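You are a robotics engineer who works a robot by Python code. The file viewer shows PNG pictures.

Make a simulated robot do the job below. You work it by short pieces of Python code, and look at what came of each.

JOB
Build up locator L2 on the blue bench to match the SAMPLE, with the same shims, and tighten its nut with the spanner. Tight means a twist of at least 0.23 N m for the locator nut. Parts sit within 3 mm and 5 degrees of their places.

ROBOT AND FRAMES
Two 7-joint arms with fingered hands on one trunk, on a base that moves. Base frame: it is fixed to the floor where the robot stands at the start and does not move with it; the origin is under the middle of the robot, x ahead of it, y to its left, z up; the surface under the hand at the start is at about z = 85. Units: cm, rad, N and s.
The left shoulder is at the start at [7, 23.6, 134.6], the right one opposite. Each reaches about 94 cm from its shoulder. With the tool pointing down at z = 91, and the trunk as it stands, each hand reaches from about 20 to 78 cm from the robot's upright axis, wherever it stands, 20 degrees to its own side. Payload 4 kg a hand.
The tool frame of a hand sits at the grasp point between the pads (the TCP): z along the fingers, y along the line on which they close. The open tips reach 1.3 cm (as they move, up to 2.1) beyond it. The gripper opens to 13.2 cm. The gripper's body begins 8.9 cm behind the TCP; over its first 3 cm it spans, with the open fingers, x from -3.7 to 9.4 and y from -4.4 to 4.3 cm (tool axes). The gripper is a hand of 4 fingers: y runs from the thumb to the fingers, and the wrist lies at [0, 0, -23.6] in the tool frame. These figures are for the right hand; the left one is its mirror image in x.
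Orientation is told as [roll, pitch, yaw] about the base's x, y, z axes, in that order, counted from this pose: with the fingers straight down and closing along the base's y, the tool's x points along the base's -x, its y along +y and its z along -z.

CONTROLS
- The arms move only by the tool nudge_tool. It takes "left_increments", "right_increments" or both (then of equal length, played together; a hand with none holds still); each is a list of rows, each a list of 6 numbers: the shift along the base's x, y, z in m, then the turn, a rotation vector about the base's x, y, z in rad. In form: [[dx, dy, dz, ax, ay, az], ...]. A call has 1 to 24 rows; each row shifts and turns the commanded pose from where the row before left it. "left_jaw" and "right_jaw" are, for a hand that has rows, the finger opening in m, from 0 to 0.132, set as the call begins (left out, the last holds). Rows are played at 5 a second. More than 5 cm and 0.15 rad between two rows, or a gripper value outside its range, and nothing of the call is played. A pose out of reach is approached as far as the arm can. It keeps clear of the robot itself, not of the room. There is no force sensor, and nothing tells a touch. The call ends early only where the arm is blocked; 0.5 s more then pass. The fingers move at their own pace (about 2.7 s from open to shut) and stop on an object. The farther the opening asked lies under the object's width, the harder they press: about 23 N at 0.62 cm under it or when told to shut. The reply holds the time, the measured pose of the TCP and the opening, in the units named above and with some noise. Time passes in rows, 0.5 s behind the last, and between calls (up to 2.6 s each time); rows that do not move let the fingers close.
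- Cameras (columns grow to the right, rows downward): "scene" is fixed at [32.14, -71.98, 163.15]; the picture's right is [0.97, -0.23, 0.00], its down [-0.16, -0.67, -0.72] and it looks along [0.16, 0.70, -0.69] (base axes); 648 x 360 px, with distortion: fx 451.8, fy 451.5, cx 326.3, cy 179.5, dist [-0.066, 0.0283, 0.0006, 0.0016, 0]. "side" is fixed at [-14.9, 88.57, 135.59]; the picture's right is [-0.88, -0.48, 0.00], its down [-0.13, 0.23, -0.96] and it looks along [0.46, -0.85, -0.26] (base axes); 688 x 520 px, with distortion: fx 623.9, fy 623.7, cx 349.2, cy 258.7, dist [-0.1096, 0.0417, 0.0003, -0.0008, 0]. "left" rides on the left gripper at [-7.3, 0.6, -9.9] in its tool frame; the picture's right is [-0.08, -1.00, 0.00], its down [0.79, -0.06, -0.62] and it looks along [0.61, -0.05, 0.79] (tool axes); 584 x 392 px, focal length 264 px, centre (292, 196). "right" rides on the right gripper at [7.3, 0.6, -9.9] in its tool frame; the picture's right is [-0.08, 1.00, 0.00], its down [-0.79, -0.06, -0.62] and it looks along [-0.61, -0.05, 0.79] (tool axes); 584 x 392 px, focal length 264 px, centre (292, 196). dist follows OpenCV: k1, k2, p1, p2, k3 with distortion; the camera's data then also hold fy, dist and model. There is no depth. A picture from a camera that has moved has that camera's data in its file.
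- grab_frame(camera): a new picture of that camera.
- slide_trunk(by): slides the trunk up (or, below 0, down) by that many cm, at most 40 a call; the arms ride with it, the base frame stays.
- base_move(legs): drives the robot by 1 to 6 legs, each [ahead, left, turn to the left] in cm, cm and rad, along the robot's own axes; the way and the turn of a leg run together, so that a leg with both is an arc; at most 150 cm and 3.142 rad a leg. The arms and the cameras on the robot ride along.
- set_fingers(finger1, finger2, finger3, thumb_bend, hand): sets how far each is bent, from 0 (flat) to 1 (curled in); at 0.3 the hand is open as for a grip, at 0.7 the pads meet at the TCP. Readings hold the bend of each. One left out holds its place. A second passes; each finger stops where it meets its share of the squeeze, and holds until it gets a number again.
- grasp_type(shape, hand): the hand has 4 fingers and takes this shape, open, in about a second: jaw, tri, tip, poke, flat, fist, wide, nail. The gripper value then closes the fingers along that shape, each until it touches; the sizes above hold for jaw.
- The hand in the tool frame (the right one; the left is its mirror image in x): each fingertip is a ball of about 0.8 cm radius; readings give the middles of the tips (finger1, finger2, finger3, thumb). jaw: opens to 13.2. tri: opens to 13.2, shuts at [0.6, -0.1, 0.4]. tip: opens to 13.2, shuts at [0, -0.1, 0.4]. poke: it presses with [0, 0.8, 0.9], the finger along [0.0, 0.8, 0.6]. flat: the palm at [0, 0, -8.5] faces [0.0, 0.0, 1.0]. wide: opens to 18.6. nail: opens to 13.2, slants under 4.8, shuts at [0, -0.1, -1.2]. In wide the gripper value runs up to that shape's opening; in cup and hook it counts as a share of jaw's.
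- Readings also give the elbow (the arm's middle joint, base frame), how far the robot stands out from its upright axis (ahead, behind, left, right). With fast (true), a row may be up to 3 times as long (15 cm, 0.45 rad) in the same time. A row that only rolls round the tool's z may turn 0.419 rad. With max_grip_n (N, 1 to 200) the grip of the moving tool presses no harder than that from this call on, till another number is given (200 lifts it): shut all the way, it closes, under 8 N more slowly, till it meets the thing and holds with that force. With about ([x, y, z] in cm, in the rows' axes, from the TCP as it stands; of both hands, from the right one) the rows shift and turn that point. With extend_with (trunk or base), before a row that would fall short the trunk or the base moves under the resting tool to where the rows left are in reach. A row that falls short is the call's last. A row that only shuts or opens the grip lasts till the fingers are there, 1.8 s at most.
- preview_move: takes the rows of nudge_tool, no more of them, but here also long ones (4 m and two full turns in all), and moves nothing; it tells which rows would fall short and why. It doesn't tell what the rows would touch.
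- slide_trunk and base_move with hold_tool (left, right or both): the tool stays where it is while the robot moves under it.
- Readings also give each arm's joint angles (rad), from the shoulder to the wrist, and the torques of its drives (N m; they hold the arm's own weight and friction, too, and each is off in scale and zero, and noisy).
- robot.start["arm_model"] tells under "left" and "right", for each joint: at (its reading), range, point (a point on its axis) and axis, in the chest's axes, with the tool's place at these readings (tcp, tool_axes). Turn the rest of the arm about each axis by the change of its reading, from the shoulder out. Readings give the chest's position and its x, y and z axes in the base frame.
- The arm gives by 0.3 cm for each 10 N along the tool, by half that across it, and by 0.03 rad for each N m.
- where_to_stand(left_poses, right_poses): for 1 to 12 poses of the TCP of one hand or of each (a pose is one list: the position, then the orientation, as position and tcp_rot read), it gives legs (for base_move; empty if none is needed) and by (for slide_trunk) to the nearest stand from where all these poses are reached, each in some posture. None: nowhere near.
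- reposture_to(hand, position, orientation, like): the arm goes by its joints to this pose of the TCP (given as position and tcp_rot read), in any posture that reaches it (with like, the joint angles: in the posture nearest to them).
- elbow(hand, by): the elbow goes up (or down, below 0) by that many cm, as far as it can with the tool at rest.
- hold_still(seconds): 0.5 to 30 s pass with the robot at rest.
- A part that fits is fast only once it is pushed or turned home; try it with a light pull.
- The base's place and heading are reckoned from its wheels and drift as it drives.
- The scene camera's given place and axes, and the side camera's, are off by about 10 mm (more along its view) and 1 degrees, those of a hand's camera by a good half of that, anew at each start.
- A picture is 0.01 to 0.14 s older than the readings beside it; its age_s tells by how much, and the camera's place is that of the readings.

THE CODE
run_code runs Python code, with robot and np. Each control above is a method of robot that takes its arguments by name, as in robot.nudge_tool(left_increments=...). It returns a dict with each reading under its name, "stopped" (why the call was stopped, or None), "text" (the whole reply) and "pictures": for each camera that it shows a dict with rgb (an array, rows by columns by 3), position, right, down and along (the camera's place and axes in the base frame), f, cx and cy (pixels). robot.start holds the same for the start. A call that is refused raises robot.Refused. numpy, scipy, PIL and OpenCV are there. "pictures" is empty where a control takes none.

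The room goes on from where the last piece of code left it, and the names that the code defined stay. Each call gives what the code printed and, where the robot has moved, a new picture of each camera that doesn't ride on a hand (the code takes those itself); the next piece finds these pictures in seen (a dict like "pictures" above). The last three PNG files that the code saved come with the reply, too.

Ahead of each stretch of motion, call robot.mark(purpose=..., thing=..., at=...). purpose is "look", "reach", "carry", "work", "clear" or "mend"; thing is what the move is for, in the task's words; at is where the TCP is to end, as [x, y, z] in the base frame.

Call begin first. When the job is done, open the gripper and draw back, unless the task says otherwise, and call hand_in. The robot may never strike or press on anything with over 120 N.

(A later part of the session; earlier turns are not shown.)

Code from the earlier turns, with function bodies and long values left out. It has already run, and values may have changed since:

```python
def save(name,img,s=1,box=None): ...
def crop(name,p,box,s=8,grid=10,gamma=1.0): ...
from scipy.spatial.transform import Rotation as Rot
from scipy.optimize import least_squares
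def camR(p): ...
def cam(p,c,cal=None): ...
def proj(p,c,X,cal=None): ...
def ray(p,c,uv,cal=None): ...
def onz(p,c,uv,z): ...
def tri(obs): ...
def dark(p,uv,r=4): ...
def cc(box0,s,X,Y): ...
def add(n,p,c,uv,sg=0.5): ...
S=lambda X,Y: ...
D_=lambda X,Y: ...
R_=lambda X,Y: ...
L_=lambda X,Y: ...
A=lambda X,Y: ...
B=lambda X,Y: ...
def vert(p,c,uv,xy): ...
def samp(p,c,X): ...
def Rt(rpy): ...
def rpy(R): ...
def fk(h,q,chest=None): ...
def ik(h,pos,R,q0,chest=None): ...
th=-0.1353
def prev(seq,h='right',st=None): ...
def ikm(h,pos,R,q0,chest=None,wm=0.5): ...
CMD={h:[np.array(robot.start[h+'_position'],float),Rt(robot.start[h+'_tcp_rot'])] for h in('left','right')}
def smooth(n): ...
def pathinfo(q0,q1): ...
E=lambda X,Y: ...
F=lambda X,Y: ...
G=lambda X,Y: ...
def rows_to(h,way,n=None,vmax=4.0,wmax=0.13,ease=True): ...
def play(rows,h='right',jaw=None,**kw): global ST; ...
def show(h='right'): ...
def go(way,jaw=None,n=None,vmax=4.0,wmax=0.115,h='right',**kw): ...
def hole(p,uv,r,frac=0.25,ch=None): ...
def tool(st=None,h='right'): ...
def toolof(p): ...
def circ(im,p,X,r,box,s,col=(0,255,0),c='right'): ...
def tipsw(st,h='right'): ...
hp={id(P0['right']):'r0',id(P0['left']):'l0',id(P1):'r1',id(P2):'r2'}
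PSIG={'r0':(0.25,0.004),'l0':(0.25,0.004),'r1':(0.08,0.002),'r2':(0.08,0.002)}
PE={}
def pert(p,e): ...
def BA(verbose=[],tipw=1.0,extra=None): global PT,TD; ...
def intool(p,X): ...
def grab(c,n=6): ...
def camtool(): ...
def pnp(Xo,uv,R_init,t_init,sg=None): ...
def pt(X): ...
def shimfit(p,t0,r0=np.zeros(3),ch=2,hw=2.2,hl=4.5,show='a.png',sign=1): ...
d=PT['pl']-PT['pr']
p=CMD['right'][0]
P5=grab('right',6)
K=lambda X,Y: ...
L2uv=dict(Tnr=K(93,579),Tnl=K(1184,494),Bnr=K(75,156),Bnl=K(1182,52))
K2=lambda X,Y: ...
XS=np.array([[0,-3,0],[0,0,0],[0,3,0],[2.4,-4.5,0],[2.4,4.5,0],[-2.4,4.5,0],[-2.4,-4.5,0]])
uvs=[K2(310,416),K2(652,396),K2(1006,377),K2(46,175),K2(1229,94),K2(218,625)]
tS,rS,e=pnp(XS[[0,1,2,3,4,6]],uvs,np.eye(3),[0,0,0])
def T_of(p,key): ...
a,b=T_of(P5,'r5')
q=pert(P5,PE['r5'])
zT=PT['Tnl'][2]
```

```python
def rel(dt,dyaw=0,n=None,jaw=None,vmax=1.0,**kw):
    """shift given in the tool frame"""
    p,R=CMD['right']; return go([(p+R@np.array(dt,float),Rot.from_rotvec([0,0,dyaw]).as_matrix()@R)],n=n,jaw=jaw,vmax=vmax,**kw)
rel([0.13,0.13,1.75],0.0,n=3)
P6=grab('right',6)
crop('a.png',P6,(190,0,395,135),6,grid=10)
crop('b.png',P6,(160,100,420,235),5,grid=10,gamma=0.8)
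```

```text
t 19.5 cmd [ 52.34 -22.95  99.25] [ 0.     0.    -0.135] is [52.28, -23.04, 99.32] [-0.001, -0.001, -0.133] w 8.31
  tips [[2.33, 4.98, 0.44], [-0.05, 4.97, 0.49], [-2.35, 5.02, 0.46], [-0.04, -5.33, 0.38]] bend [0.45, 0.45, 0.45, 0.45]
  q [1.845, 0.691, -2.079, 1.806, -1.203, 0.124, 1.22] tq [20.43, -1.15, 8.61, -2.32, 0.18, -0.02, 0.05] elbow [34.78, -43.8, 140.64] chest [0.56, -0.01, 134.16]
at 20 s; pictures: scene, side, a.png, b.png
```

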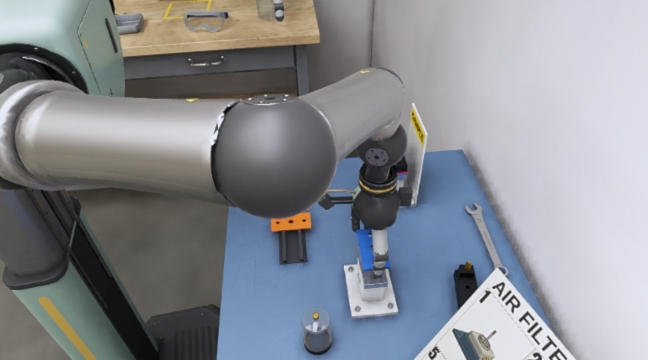

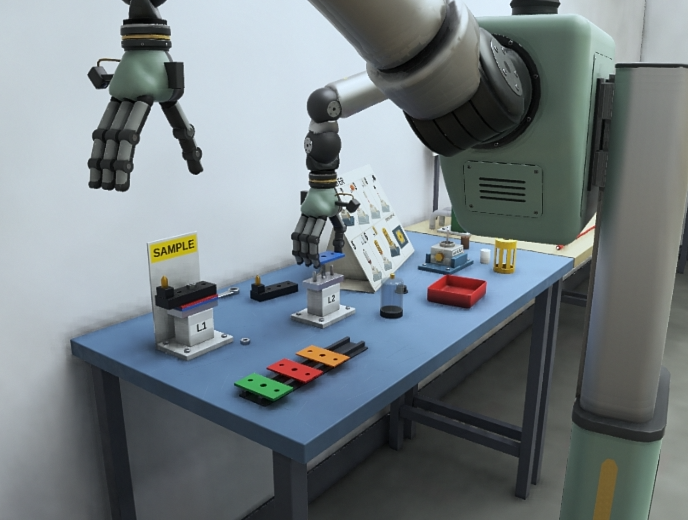

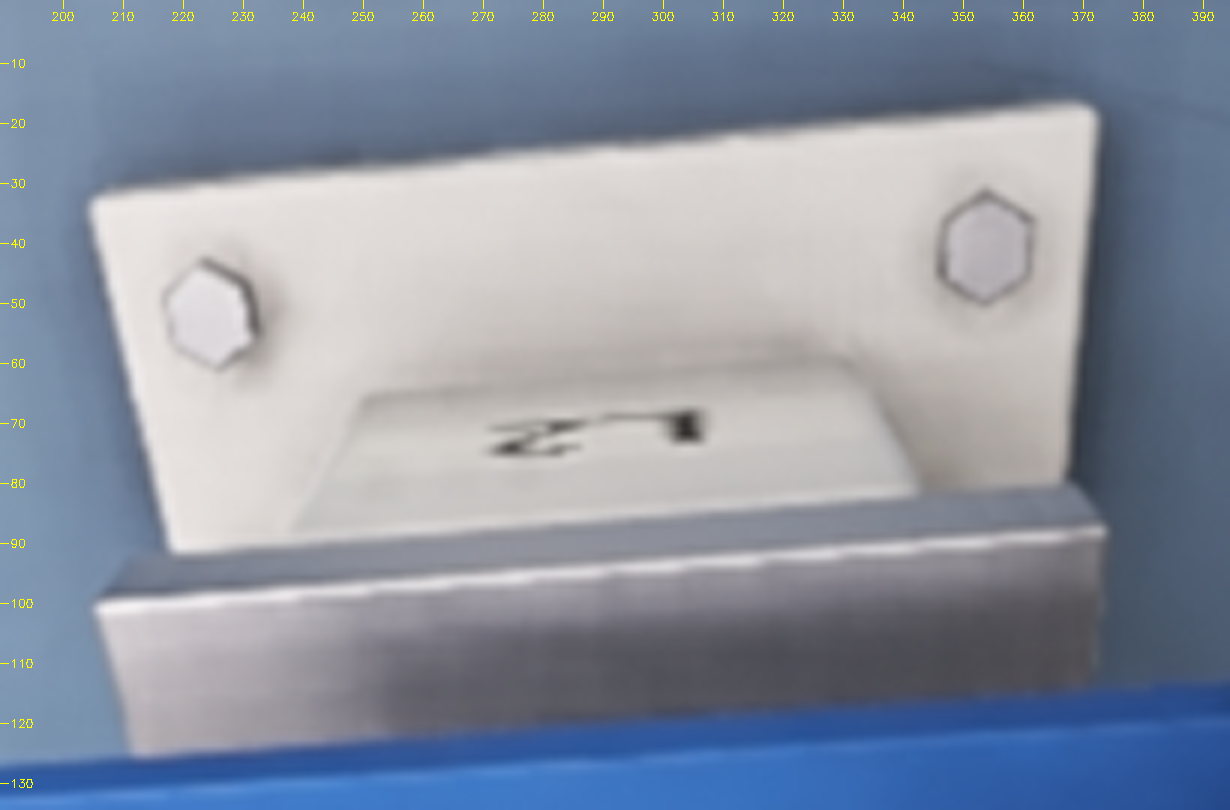

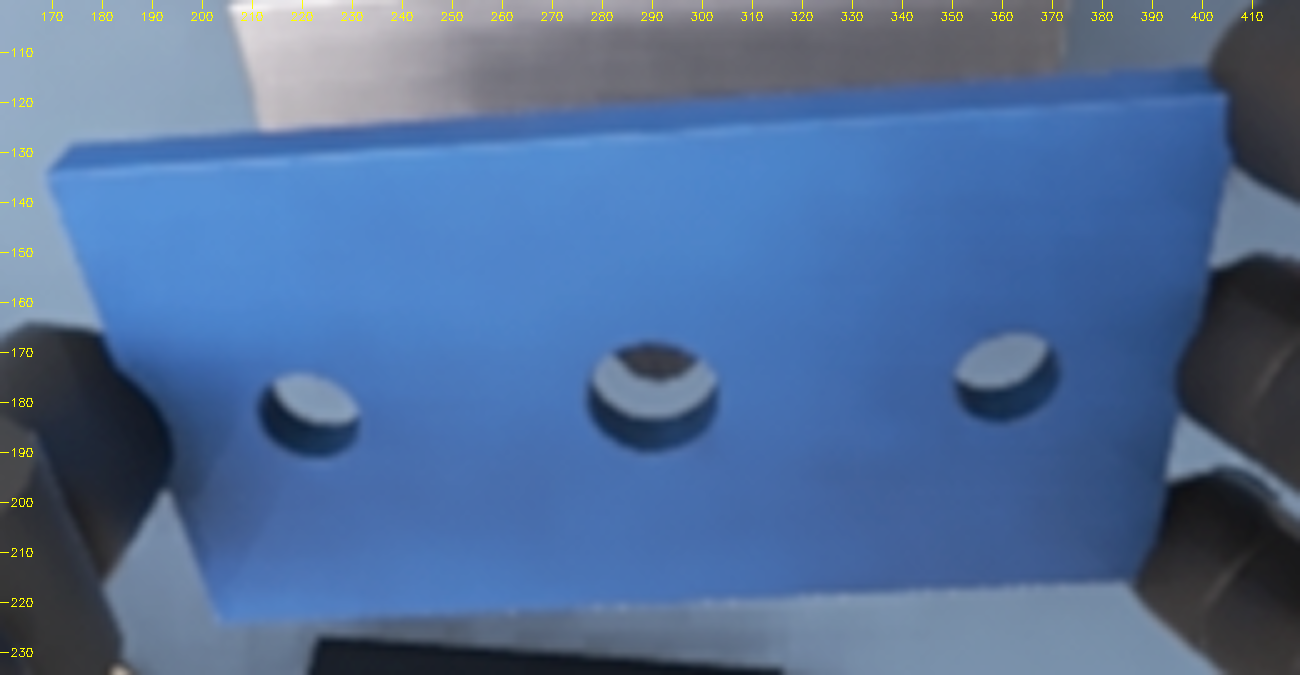

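```python
def loc(p,obs,sr=0.002,sp=0.3):
    """tool pose (in the frame of the fitted points) from known points in a hand picture"""
    def f(e):
        q=pert(p,e); return np.r_[np.concatenate([(proj(q,'right',PT[n] if isinstance(n,str) else n)-uv)/0.4 for n,uv in obs]),e[:3]/sp,e[3:]/sr]
    s=least_squares(f,np.zeros(6)); print('loc',s.x,'res',s.fun[:-6]*0.4); return pert(p,s.x)
K=lambda X,Y:cc((190,0),6,X,Y)
ob=[('Tnr',K(94,603)),('Tnl',K(1108,527)),('Bnr',K(88,201)),('Bnl',K(1100,101))]
q=loc(P6,ob); a,b=toolof(q); print(a,rpy(b))
for n in ['stud','pl','pr']: print(n,(PT[n]-a)@b)
print('stud from rim',(onz(q,'right',K2(657,381),PT['stud'][2])-a)@b+[0.5,0,0])
print('shim',tS,rS)
```

```text
loc [ 0.053  0.063  0.027 -0.001 -0.002 -0.001] res [-0.155  0.029  0.287 -0.353  0.007 -0.203 -0.181  0.637]
[ 52.362 -22.947  99.231] [-0.002 -0.005 -0.136]
stud [-0.121 -0.169  1.338]
pl [-0.148  2.835  2.957]
pr [-0.125 -3.158  2.931]
stud from rim [-0.073 -0.218  1.34 ]
shim [-0.091 -0.222  0.368] [ 0.003 -0.009  0.003]
at 20 s; pictures: none, as the robot has not moved
```

```python
rel([-0.01,0.02,1.3],0.0,n=4)
P7=grab('right',4)
crop('b.png',P7,(160,100,420,235),5,grid=10,gamma=0.8)
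```

```text
t 20.8 cmd [ 52.35 -22.94  97.95] [ 0.     0.    -0.135] is [52.44, -22.85, 97.91] [-0.001, -0.001, -0.133] w 8.28
  tips [[2.24, 4.9, 0.42], [0.01, 4.94, 0.53], [-2.29, 4.96, 0.54], [0.05, -5.39, 0.34]] bend [0.45, 0.45, 0.45, 0.45]
  q [1.819, 0.682, -2.082, 1.791, -1.185, 0.105, 1.215] tq [19.77, -1.33, 8.63, -2.48, 0.3, 0.17, 0.08] elbow [34.93, -43.52, 139.47] chest [0.55, -0.01, 134.16]
at 21 s; pictures: scene, side, b.png
```

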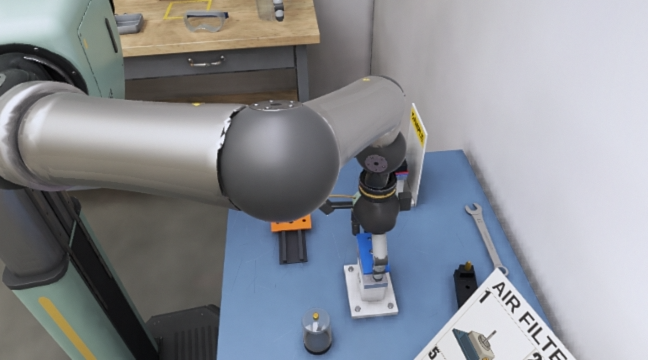

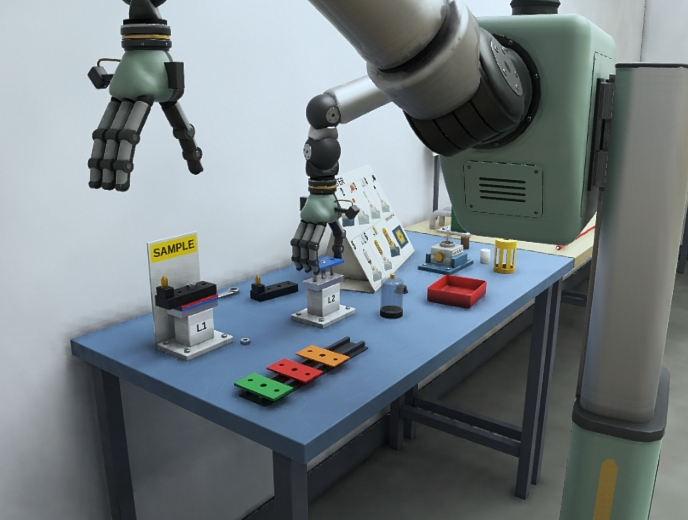

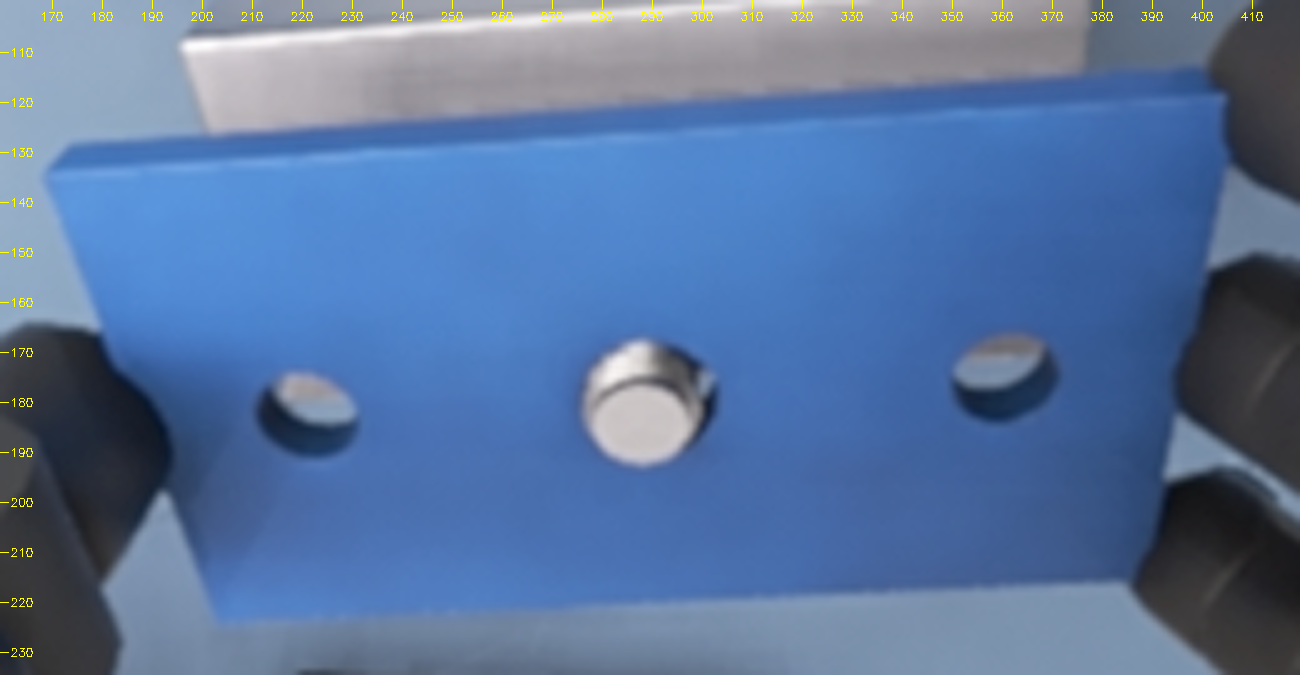

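```python
p,R=CMD['right']
go([(p+R@np.array([0.02,-0.06,0.5]),R),(p+R@np.array([0.02,-0.06,2.9]),R)],vmax=0.6)
P8=grab('right',4)
crop('b.png',P8,(160,80,440,235),4,grid=10,gamma=0.8)
crop('a.png',grab('side',4),(290,240,360,310),10)
```

```text
t 22.6 cmd [ 52.32 -22.99  95.05] [ 0.     0.    -0.135] is [52.46, -22.97, 95.01] [-0.001, -0.003, -0.133] w 8.31
  tips [[2.24, 4.9, 0.42], [0.01, 4.94, 0.53], [-2.29, 4.96, 0.54], [0.05, -5.39, 0.34]] bend [0.45, 0.45, 0.45, 0.45]
  q [1.758, 0.674, -2.096, 1.763, -1.143, 0.061, 1.199] tq [20.12, -1.38, 7.89, -1.33, 0.11, 0.43, 0.06] elbow [35.56, -43.17, 138.04] chest [0.58, -0.01, 134.16]
at 23 s; pictures: scene, side, b.png, a.png
```

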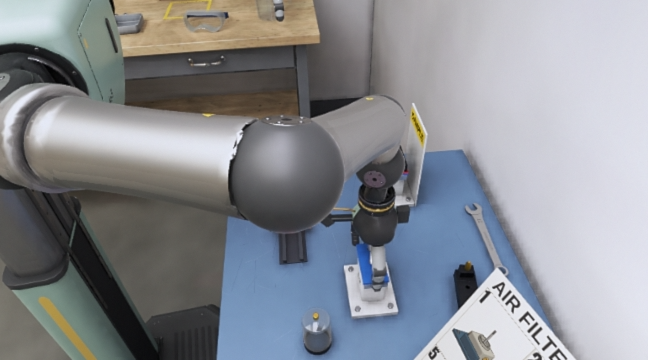

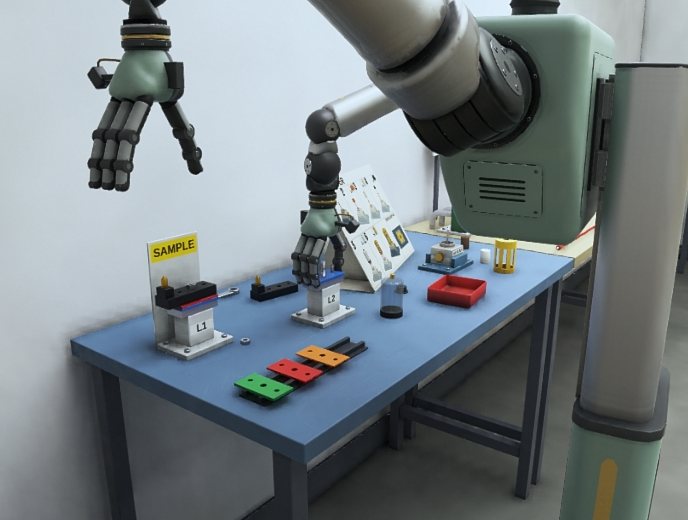

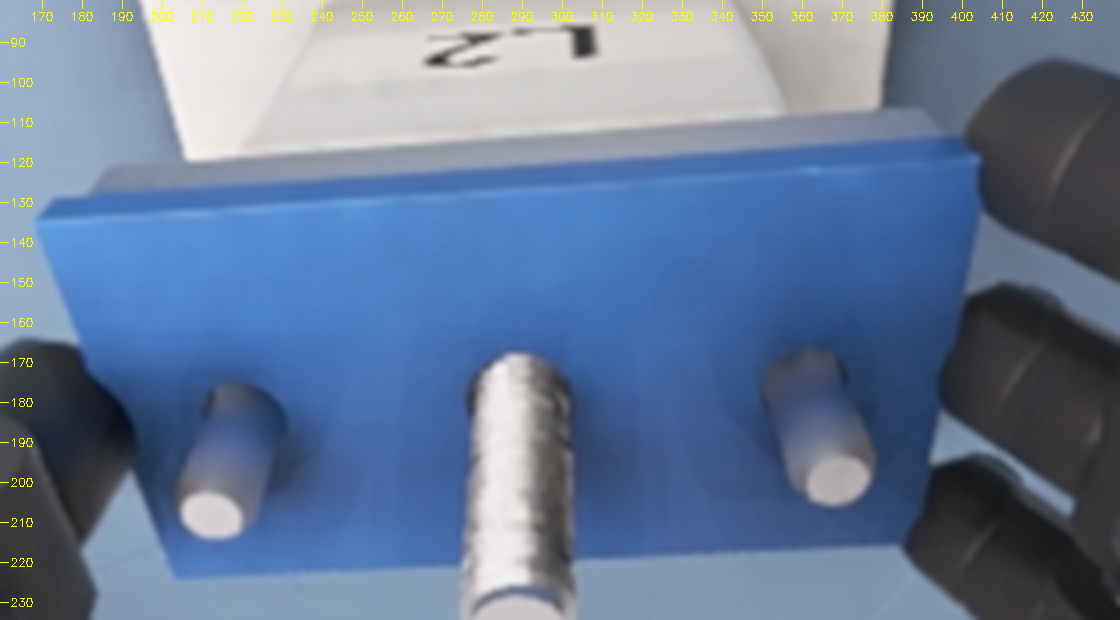

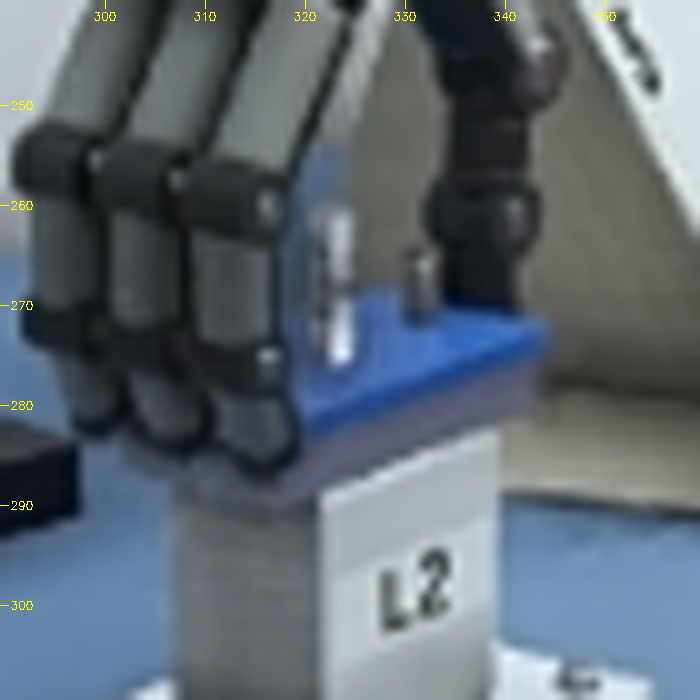

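```python
SEAT_BLUE=CMD['right'][0].copy()
robot.mark(purpose='clear',thing='blue shim',at=(CMD['right'][0]+[0,0,5]).tolist())
play([[0]*6],jaw=10.6)
robot.mark(purpose='reach',thing='red shim',at=[41.3,5.55,87.0])
d=PT['rf']-PT['rn']; yr=np.arctan2(d[1],d[0]); print(PT['rc'],yr)
p=CMD['right'][0]
go([(p+[0,0,5],th),(p+[-2,4,6.5],0.1),([42,2.5,96],1.25),([PT['rc'][0]+0.05,PT['rc'][1]-0.05,90.5],yr+np.pi/2)])
P9=grab('right',4); crop('a.png',P9,(0,0,584,392),2,grid=20)
```

```text
t 24.2 cmd [ 52.32 -22.99  95.05] [ 0.     0.    -0.135] is [52.45, -23.01, 95.03] [-0.001, -0.001, -0.133] w 10.57
  tips [[2.29, 6.08, 0.49], [0.03, 6.06, 0.56], [-2.3, 6.17, 0.5], [-0.1, -6.32, 0.37]] bend [0.38, 0.38, 0.38, 0.38]
  q [1.773, 0.667, -2.121, 1.763, -1.126, 0.072, 1.204] tq [19.52, -0.21, 7.46, -2.15, 0.11, 0.04, 0.03] elbow [35.75, -42.56, 138.25] chest [0.54, 0.01, 134.16]
[41.218  5.625 86.777] -0.13338540948263683
t 28.6 cmd [41.27  5.57 90.5 ] [0.    0.    1.437] is [41.34, 5.6, 90.36] [-0.002, -0.001, 1.438] w 10.56
  tips [[2.29, 6.08, 0.49], [0.03, 6.06, 0.56], [-2.3, 6.17, 0.5], [-0.1, -6.32, 0.37]] bend [0.38, 0.38, 0.38, 0.38]
  q [1.7, -0.063, -2.114, 1.728, -1.007, 0.04, 0.33] tq [18.16, 1.81, 7.09, -1.74, 0.22, -0.03, 0.08] elbow [41.49, -18.45, 136.75] chest [0.38, 0.11, 134.01]
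at 29 s; pictures: scene, side, a.png
```

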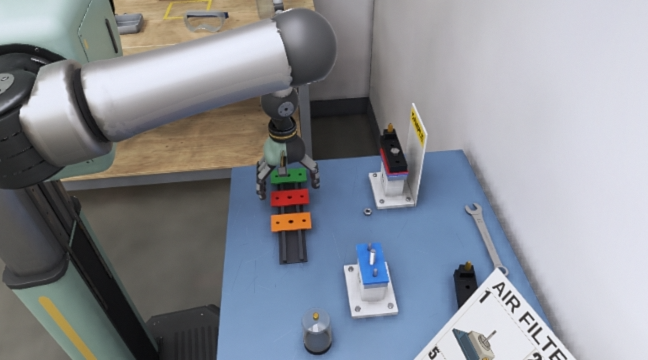

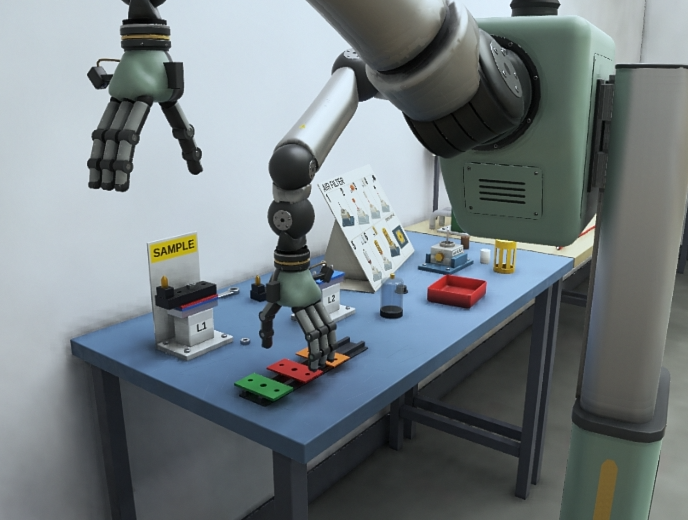

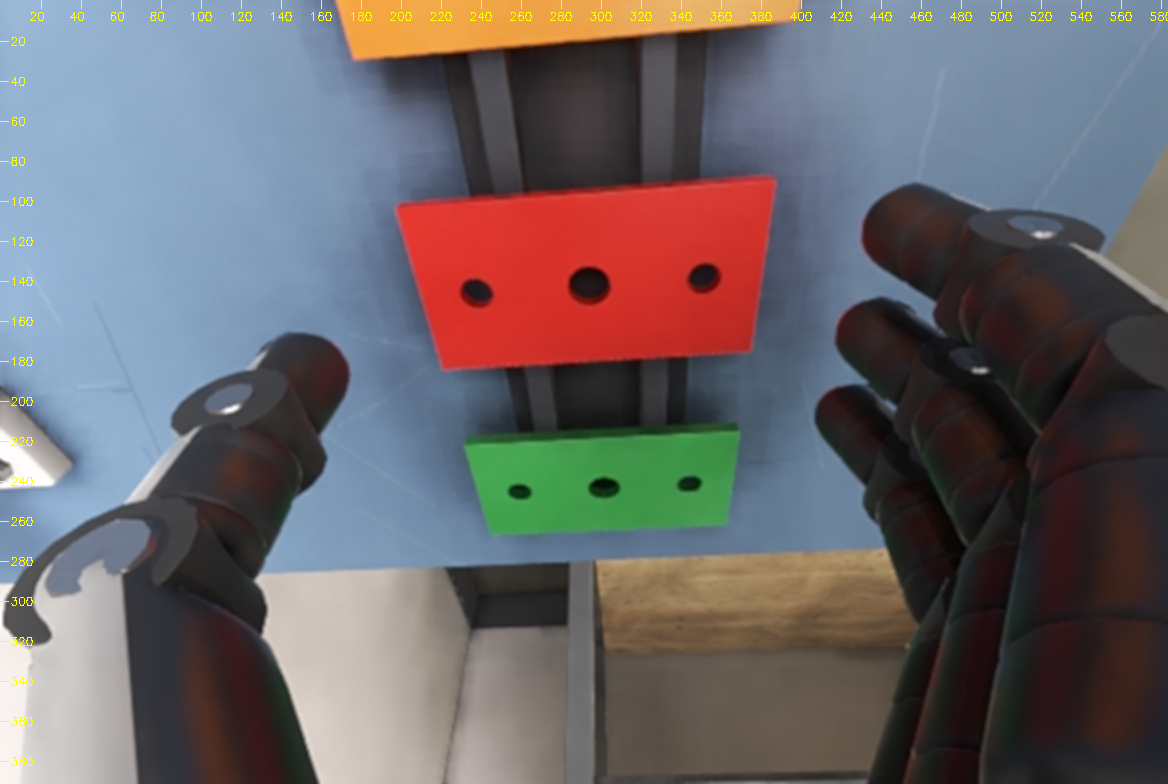

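```python
obs=[('rf',hole(P9,(238,145.5),13,0.2,0)[0]),('rc',hole(P9,(294,141.5),15,0.2,0)[0]),('rn',hole(P9,(351.5,138),13,0.2,0)[0]),('gf',hole(P9,(259.5,245),9,0.2,1)[0]),('gc',hole(P9,(302,243),11,0.2,1)[0]),('gn',hole(P9,(344.5,241),9,0.2,1)[0])]
q=loc(P9,obs); a,b=toolof(q); t=(PT['rc']-a)@b; print(t,((PT['rn']-PT['rf'])@b)/6)
for n,uv in obs: add(n,P9,'right',uv,0.3)
hp[id(P9)]='r9'; PSIG['r9']=(0.08,0.002)
dt=t-np.array([0,-0.12,0.2]); print(dt)
rel(dt,0,vmax=1.6)
P10=grab('right',3)
uvh=shimfit(P10,[0,-0.12,0.2],ch=0); print(uvh, np.linalg.norm(uvh[0]-uvh[2]))
def holes3(uvh):
    """middle hole of a level row of three holes, 3 cm apart, in the tool frame"""
    o,Rc=camtool(); D=[Rc@np.r_[(np.array(u)-[291.5,195.5])/263.9,1] for u in uvh]; D=np.array([d/d[2] for d in D])
    s=6/np.linalg.norm(D[2]-D[0]); Q=o+D*s; v=Q[2]-Q[0]; return Q.mean(0),np.arctan2(-v[0],v[1])
print(holes3(uvh))
crop('a.png',P10,(100,60,520,260),3,gamma=0.7)
```

```text
loc [-0.084  0.03  -0.193 -0.     0.     0.   ] res [-0.037  0.028 -0.022  0.123  0.033 -0.031 -0.081 -0.141  0.069 -0.098  0.056  0.066]
[ 0.015 -0.009  3.599] [-0.001  1.001 -0.002]
[0.015 0.111 3.399]
t 29.6 cmd [41.16  5.57 87.1 ] [0.    0.    1.437] is [41.33, 5.65, 86.98] [0.0, 0.002, 1.438] w 10.56
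  tips [[2.29, 6.08, 0.49], [0.03, 6.06, 0.56], [-2.3, 6.17, 0.5], [-0.1, -6.32, 0.37]] bend [0.38, 0.38, 0.38, 0.38]
  q [1.628, -0.087, -2.157, 1.665, -0.977, 0.002, 0.298] tq [18.19, 1.01, 6.92, -1.28, 0.13, -0.01, 0.05] elbow [41.55, -17.61, 134.24] chest [0.41, 0.25, 133.96]
[[221.91  182.886]
 [291.988 178.385]
 [363.833 174.401]] 142.17650595845168
(array([ 0.094, -0.117,  0.114]), np.float64(0.0011014646767361182))
at 30 s; pictures: scene, side, a.png
```

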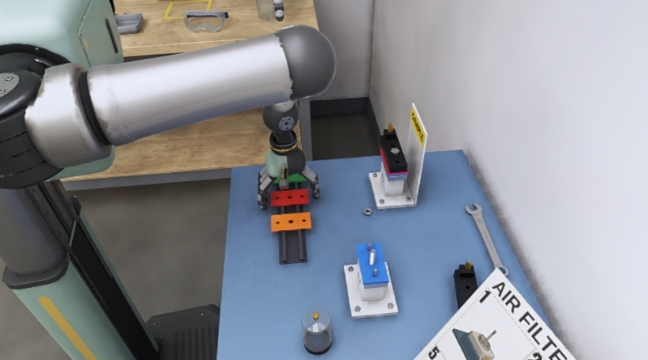

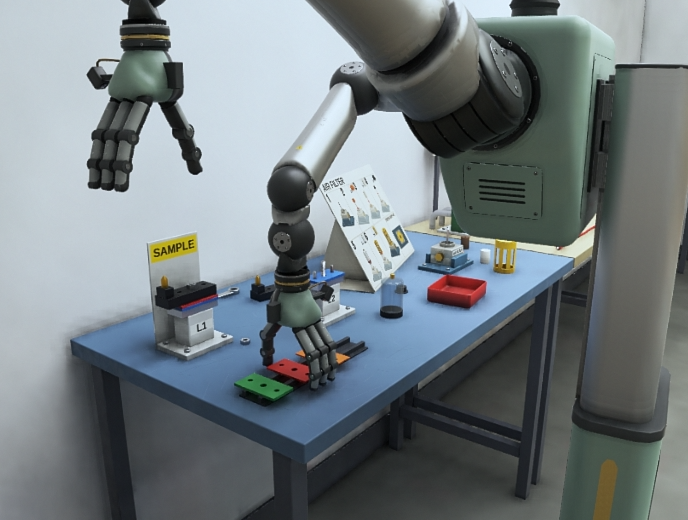

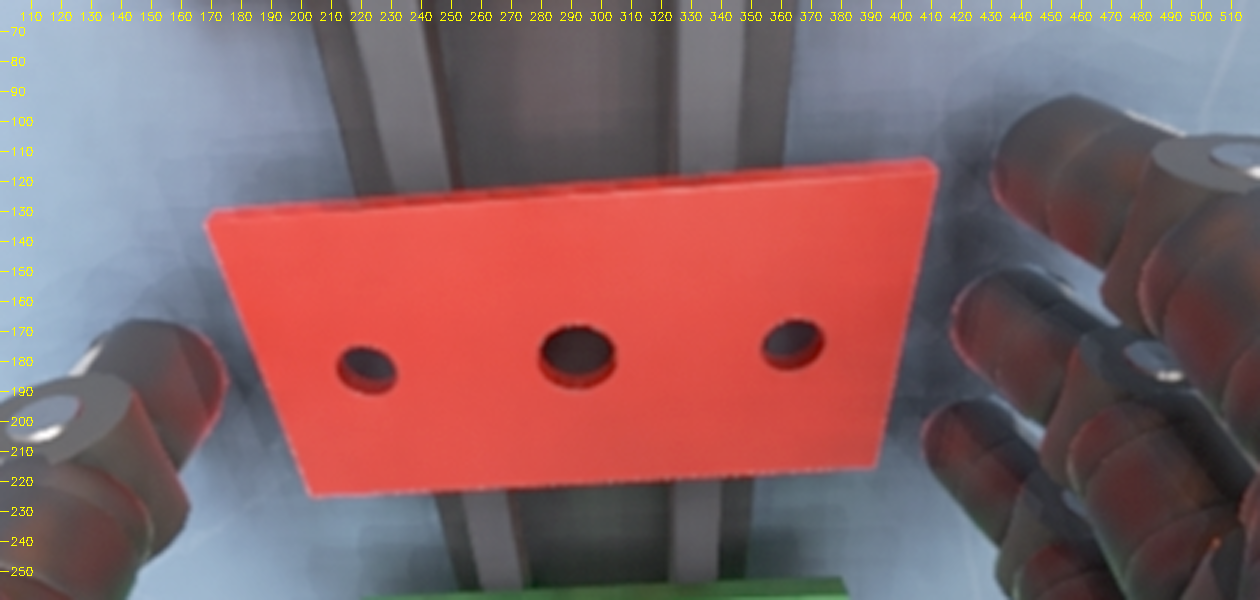

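```python
play([[0]*6],jaw=7.5,max_grip_n=12)
robot.mark(purpose='carry',thing='red shim onto L2',at=[52.33,-22.98,95.3])
p=CMD['right'][0]
go([(p+[0,0,2.5],1.437),(p+[1.5,-5,8],1.15),([49,-17,101],0.2),([52.2,-22.7,100.8],th),([52.33,-22.98,99.5],th)])
P11=grab('right',6)
crop('a.png',P11,(190,0,395,135),6,grid=10)
crop('b.png',P11,(160,100,420,235),5,grid=10,gamma=0.8)
```

```text
t 30.7 cmd [41.16  5.57 87.1 ] [0.    0.    1.437] is [41.29, 5.67, 87.01] [-0.002, 0.0, 1.438] w 8.51
  tips [[2.27, 4.83, 0.48], [-0.02, 4.86, 0.53], [-2.32, 5.01, 0.53], [0.02, -5.45, 0.42]] bend [0.45, 0.45, 0.45, 0.44]
  q [1.63, -0.087, -2.157, 1.667, -0.977, 0.0, 0.3] tq [18.26, 0.89, 6.82, -1.97, 0.15, 0.07, -0.02] elbow [41.55, -17.61, 134.24] chest [0.39, 0.24, 133.96]
t 35.1 cmd [ 52.33 -22.98  99.5 ] [ 0.     0.    -0.135] is [52.23, -22.97, 99.42] [-0.002, -0.003, -0.137] w 7.92
  tips [[2.29, 4.71, 0.51], [-0.03, 4.82, 0.57], [-2.33, 4.5, 0.53], [0.02, -5.45, 0.42]] bend [0.46, 0.46, 0.48, 0.44]
  q [1.854, 0.693, -2.073, 1.81, -1.211, 0.131, 1.223] tq [20.27, -1.21, 8.2, -2.16, 0.04, -0.04, 0.08] elbow [34.95, -43.69, 140.22] chest [0.4, 0.07, 133.91]
at 35 s; pictures: scene, side, a.png, b.png
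```

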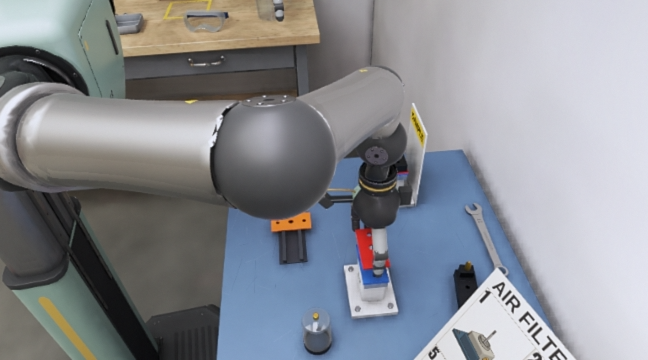

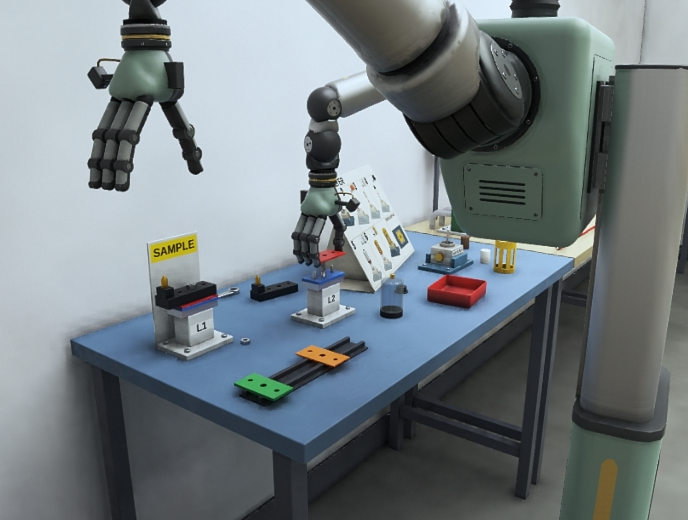

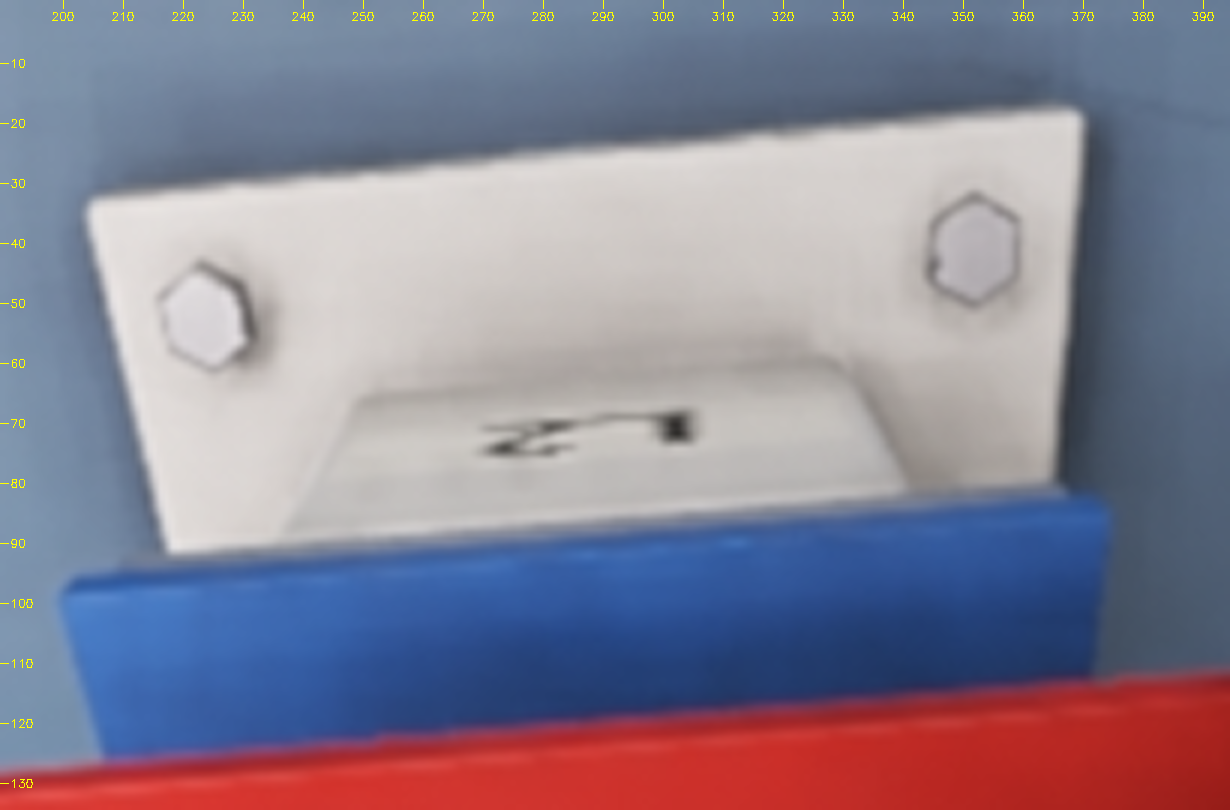

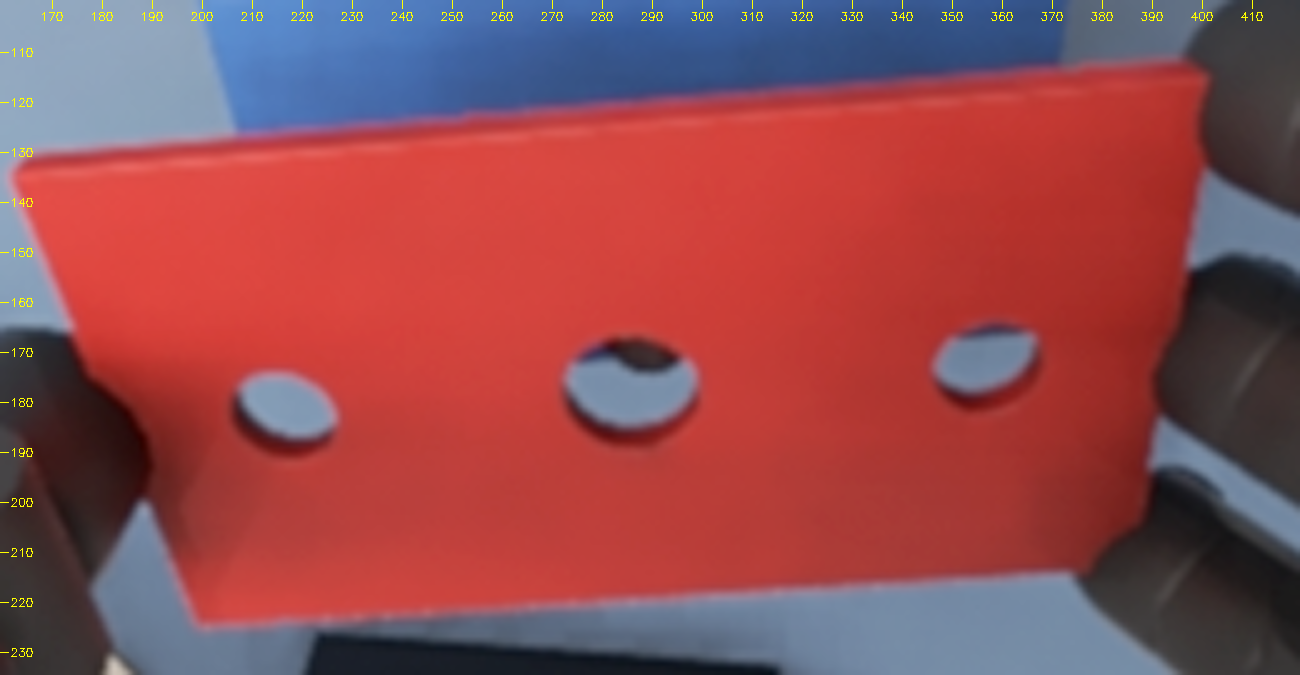

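```python
uvs=[K2(286,414),K2(631,391),K2(987,366),K2(10,179),K2(1212,76),K2(198,630)]
tS,rS,e=pnp(XS[[0,1,2,3,4,6]],uvs,np.eye(3),[0,0,0]); print('shim in tool',tS,rS,e); print(holes3(uvs[:3]))
# the same features in the blue shim's picture give the bolt heads' places
q6=loc(P6,ob)
BR=onz(q6,'right',K(208,316),PT['Bnr'][2]+0.4); BL=onz(q6,'right',K(987,248),PT['Bnr'][2]+0.4); print(BR,BL)
u2=np.array([np.sin(-th),np.cos(th),0]); w2=np.array([u2[1],-u2[0],0]); C2=(PT['Tnl']+PT['Tfl']+PT['Tfr']+PT['Tnr'])/4; print(C2)
ob11=[('Bnr',K(85,203)),('Bnl',K(1086,105)),(BR,K(203,318)),(BL,K(975,250)),(C2-2.4*w2-4.5*u2+[0,0,.6],K(58,596)),(C2-2.4*w2+4.5*u2+[0,0,.6],K(1114,513))]
q=loc(P11,ob11); a,b=toolof(q); print(a,rpy(b))
for n in ['stud','pl','pr']: print(n,(PT[n]-a)@b)
print('stud from rim',(onz(q,'right',K2(650,372),PT['stud'][2])-a)@b+[0.45,0,0])
print('blue case',(onz(q6,'right',K2(657,381),PT['stud'][2])-toolof(q6)[0])@toolof(q6)[1]+[0.45,0,0])
```

```text
shim in tool [ 0.035 -0.385  0.278] [ 0.017  0.005 -0.007] [ 0.102  0.932  0.144  0.242 -0.62  -0.153  0.015 -0.48   0.239 -0.161  0.098 -0.319]
(array([ 0.08 , -0.383,  0.238]), np.float64(-0.008968598018629202))
loc [ 0.053  0.063  0.027 -0.001 -0.002 -0.001] res [-0.155  0.029  0.287 -0.353  0.007 -0.203 -0.181  0.637]
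[ 48.683 -27.414  86.531] [ 49.943 -18.029  86.531]
[ 52.508 -23.129  94.001]
loc [ 0.066 -0.004 -0.032 -0.001  0.002 -0.001] res [-0.293 -0.217 -0.034  0.188 -0.119 -0.206  0.036 -0.284  0.36   0.09  -0.065  0.268]
[ 52.399 -22.829  99.378] [-0.003 -0.001 -0.138]
stud [-0.105 -0.289  1.485]
pl [-0.134  2.717  3.101]
pr [-0.118 -3.276  3.081]
stud from rim [-0.112 -0.284  1.485]
blue case [-0.123 -0.218  1.34 ]
at 35 s; pictures: none, as the robot has not moved
```

```python
p,R=CMD['right']; R2=Rot.from_rotvec([0,0,-0.009]).as_matrix()@R
go([(p+R@np.array([-0.15,0.09,0.35]),R2),(p+R@np.array([-0.15,0.09,1.5]),R2)],n=6)
P12=grab('right',4)
crop('b.png',P12,(160,100,420,235),5,grid=10,gamma=0.8)
```

```text
t 36.6 cmd [ 52.49 -22.91  98.  ] [ 0.     0.    -0.144] is [52.47, -22.92, 98.04] [-0.002, -0.001, -0.142] w 7.92
  tips [[2.29, 4.71, 0.51], [-0.03, 4.82, 0.57], [-2.33, 4.5, 0.53], [0.02, -5.45, 0.42]] bend [0.46, 0.46, 0.48, 0.44]
  q [1.822, 0.681, -2.087, 1.789, -1.182, 0.11, 1.223] tq [19.55, -1.1, 8.39, -2.35, 0.04, 0.01, 0.08] elbow [34.96, -43.17, 140.1] chest [0.49, 0.05, 134.25]
at 37 s; pictures: scene, side, b.png
```

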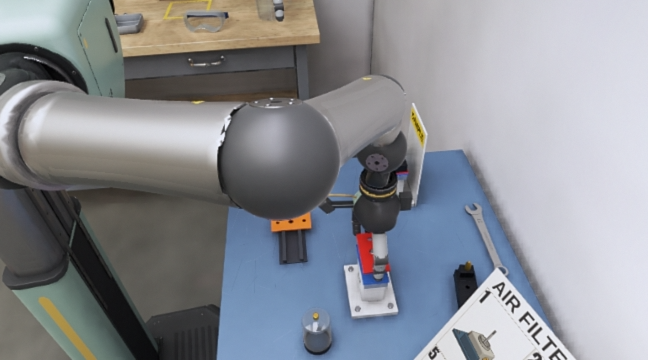

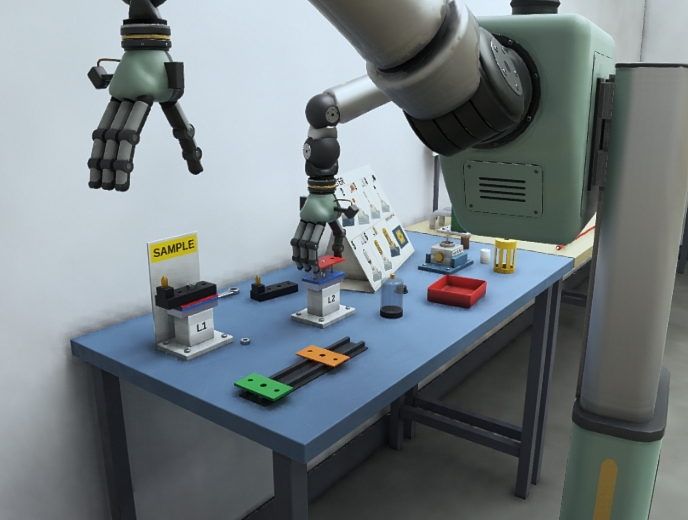

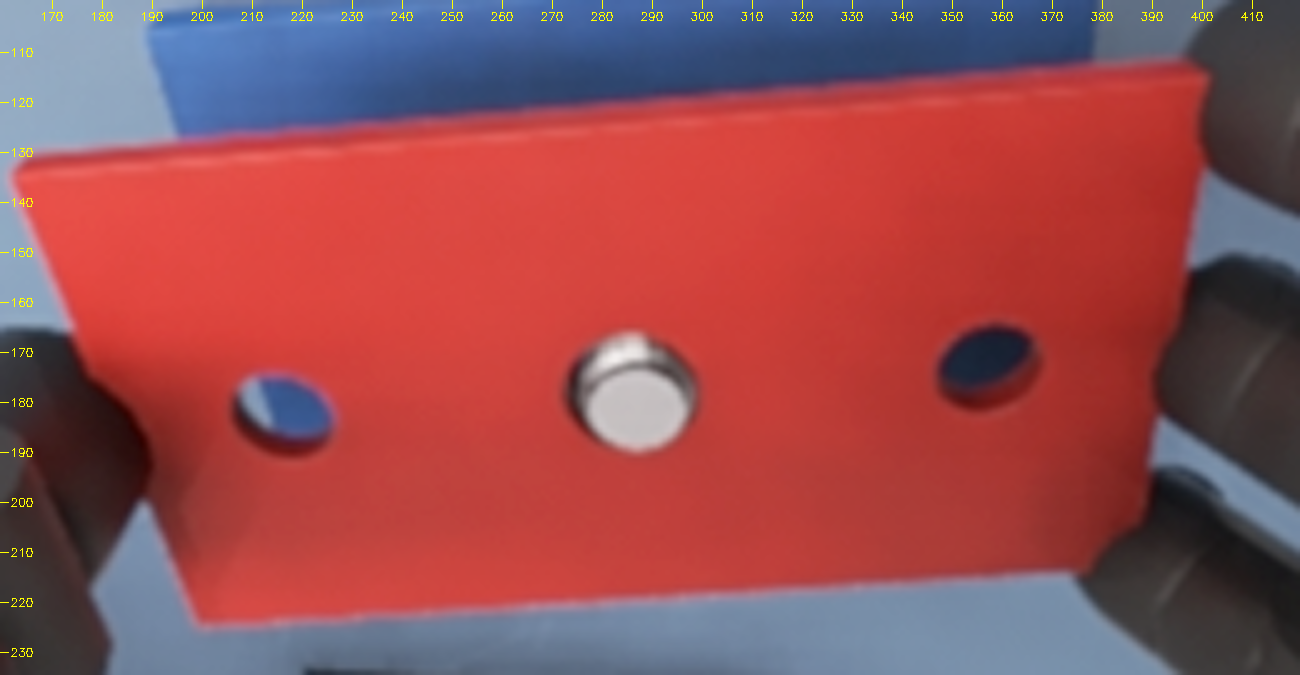

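```python
rel([0,0.02,2.58],0,vmax=0.6)
P13=grab('right',4)
crop('b.png',P13,(150,80,440,255),4,grid=10,gamma=0.8)
crop('a.png',grab('side',4),(290,240,360,310),10)
```

```text
t 38.1 cmd [ 52.49 -22.89  95.42] [ 0.     0.    -0.144] is [52.56, -22.84, 95.32] [-0.003, -0.001, -0.147] w 7.92
  tips [[2.27, 4.79, 0.5], [-0.03, 4.82, 0.57], [-2.34, 4.51, 0.64], [0.02, -5.45, 0.42]] bend [0.46, 0.46, 0.48, 0.44]
  q [1.768, 0.672, -2.098, 1.761, -1.145, 0.072, 1.21] tq [18.39, -0.01, 7.19, -1.39, -0.37, 0.29, 0.04] elbow [35.67, -43.06, 138.49] chest [0.5, 0.07, 134.25]
at 38 s; pictures: scene, side, b.png, a.png
```

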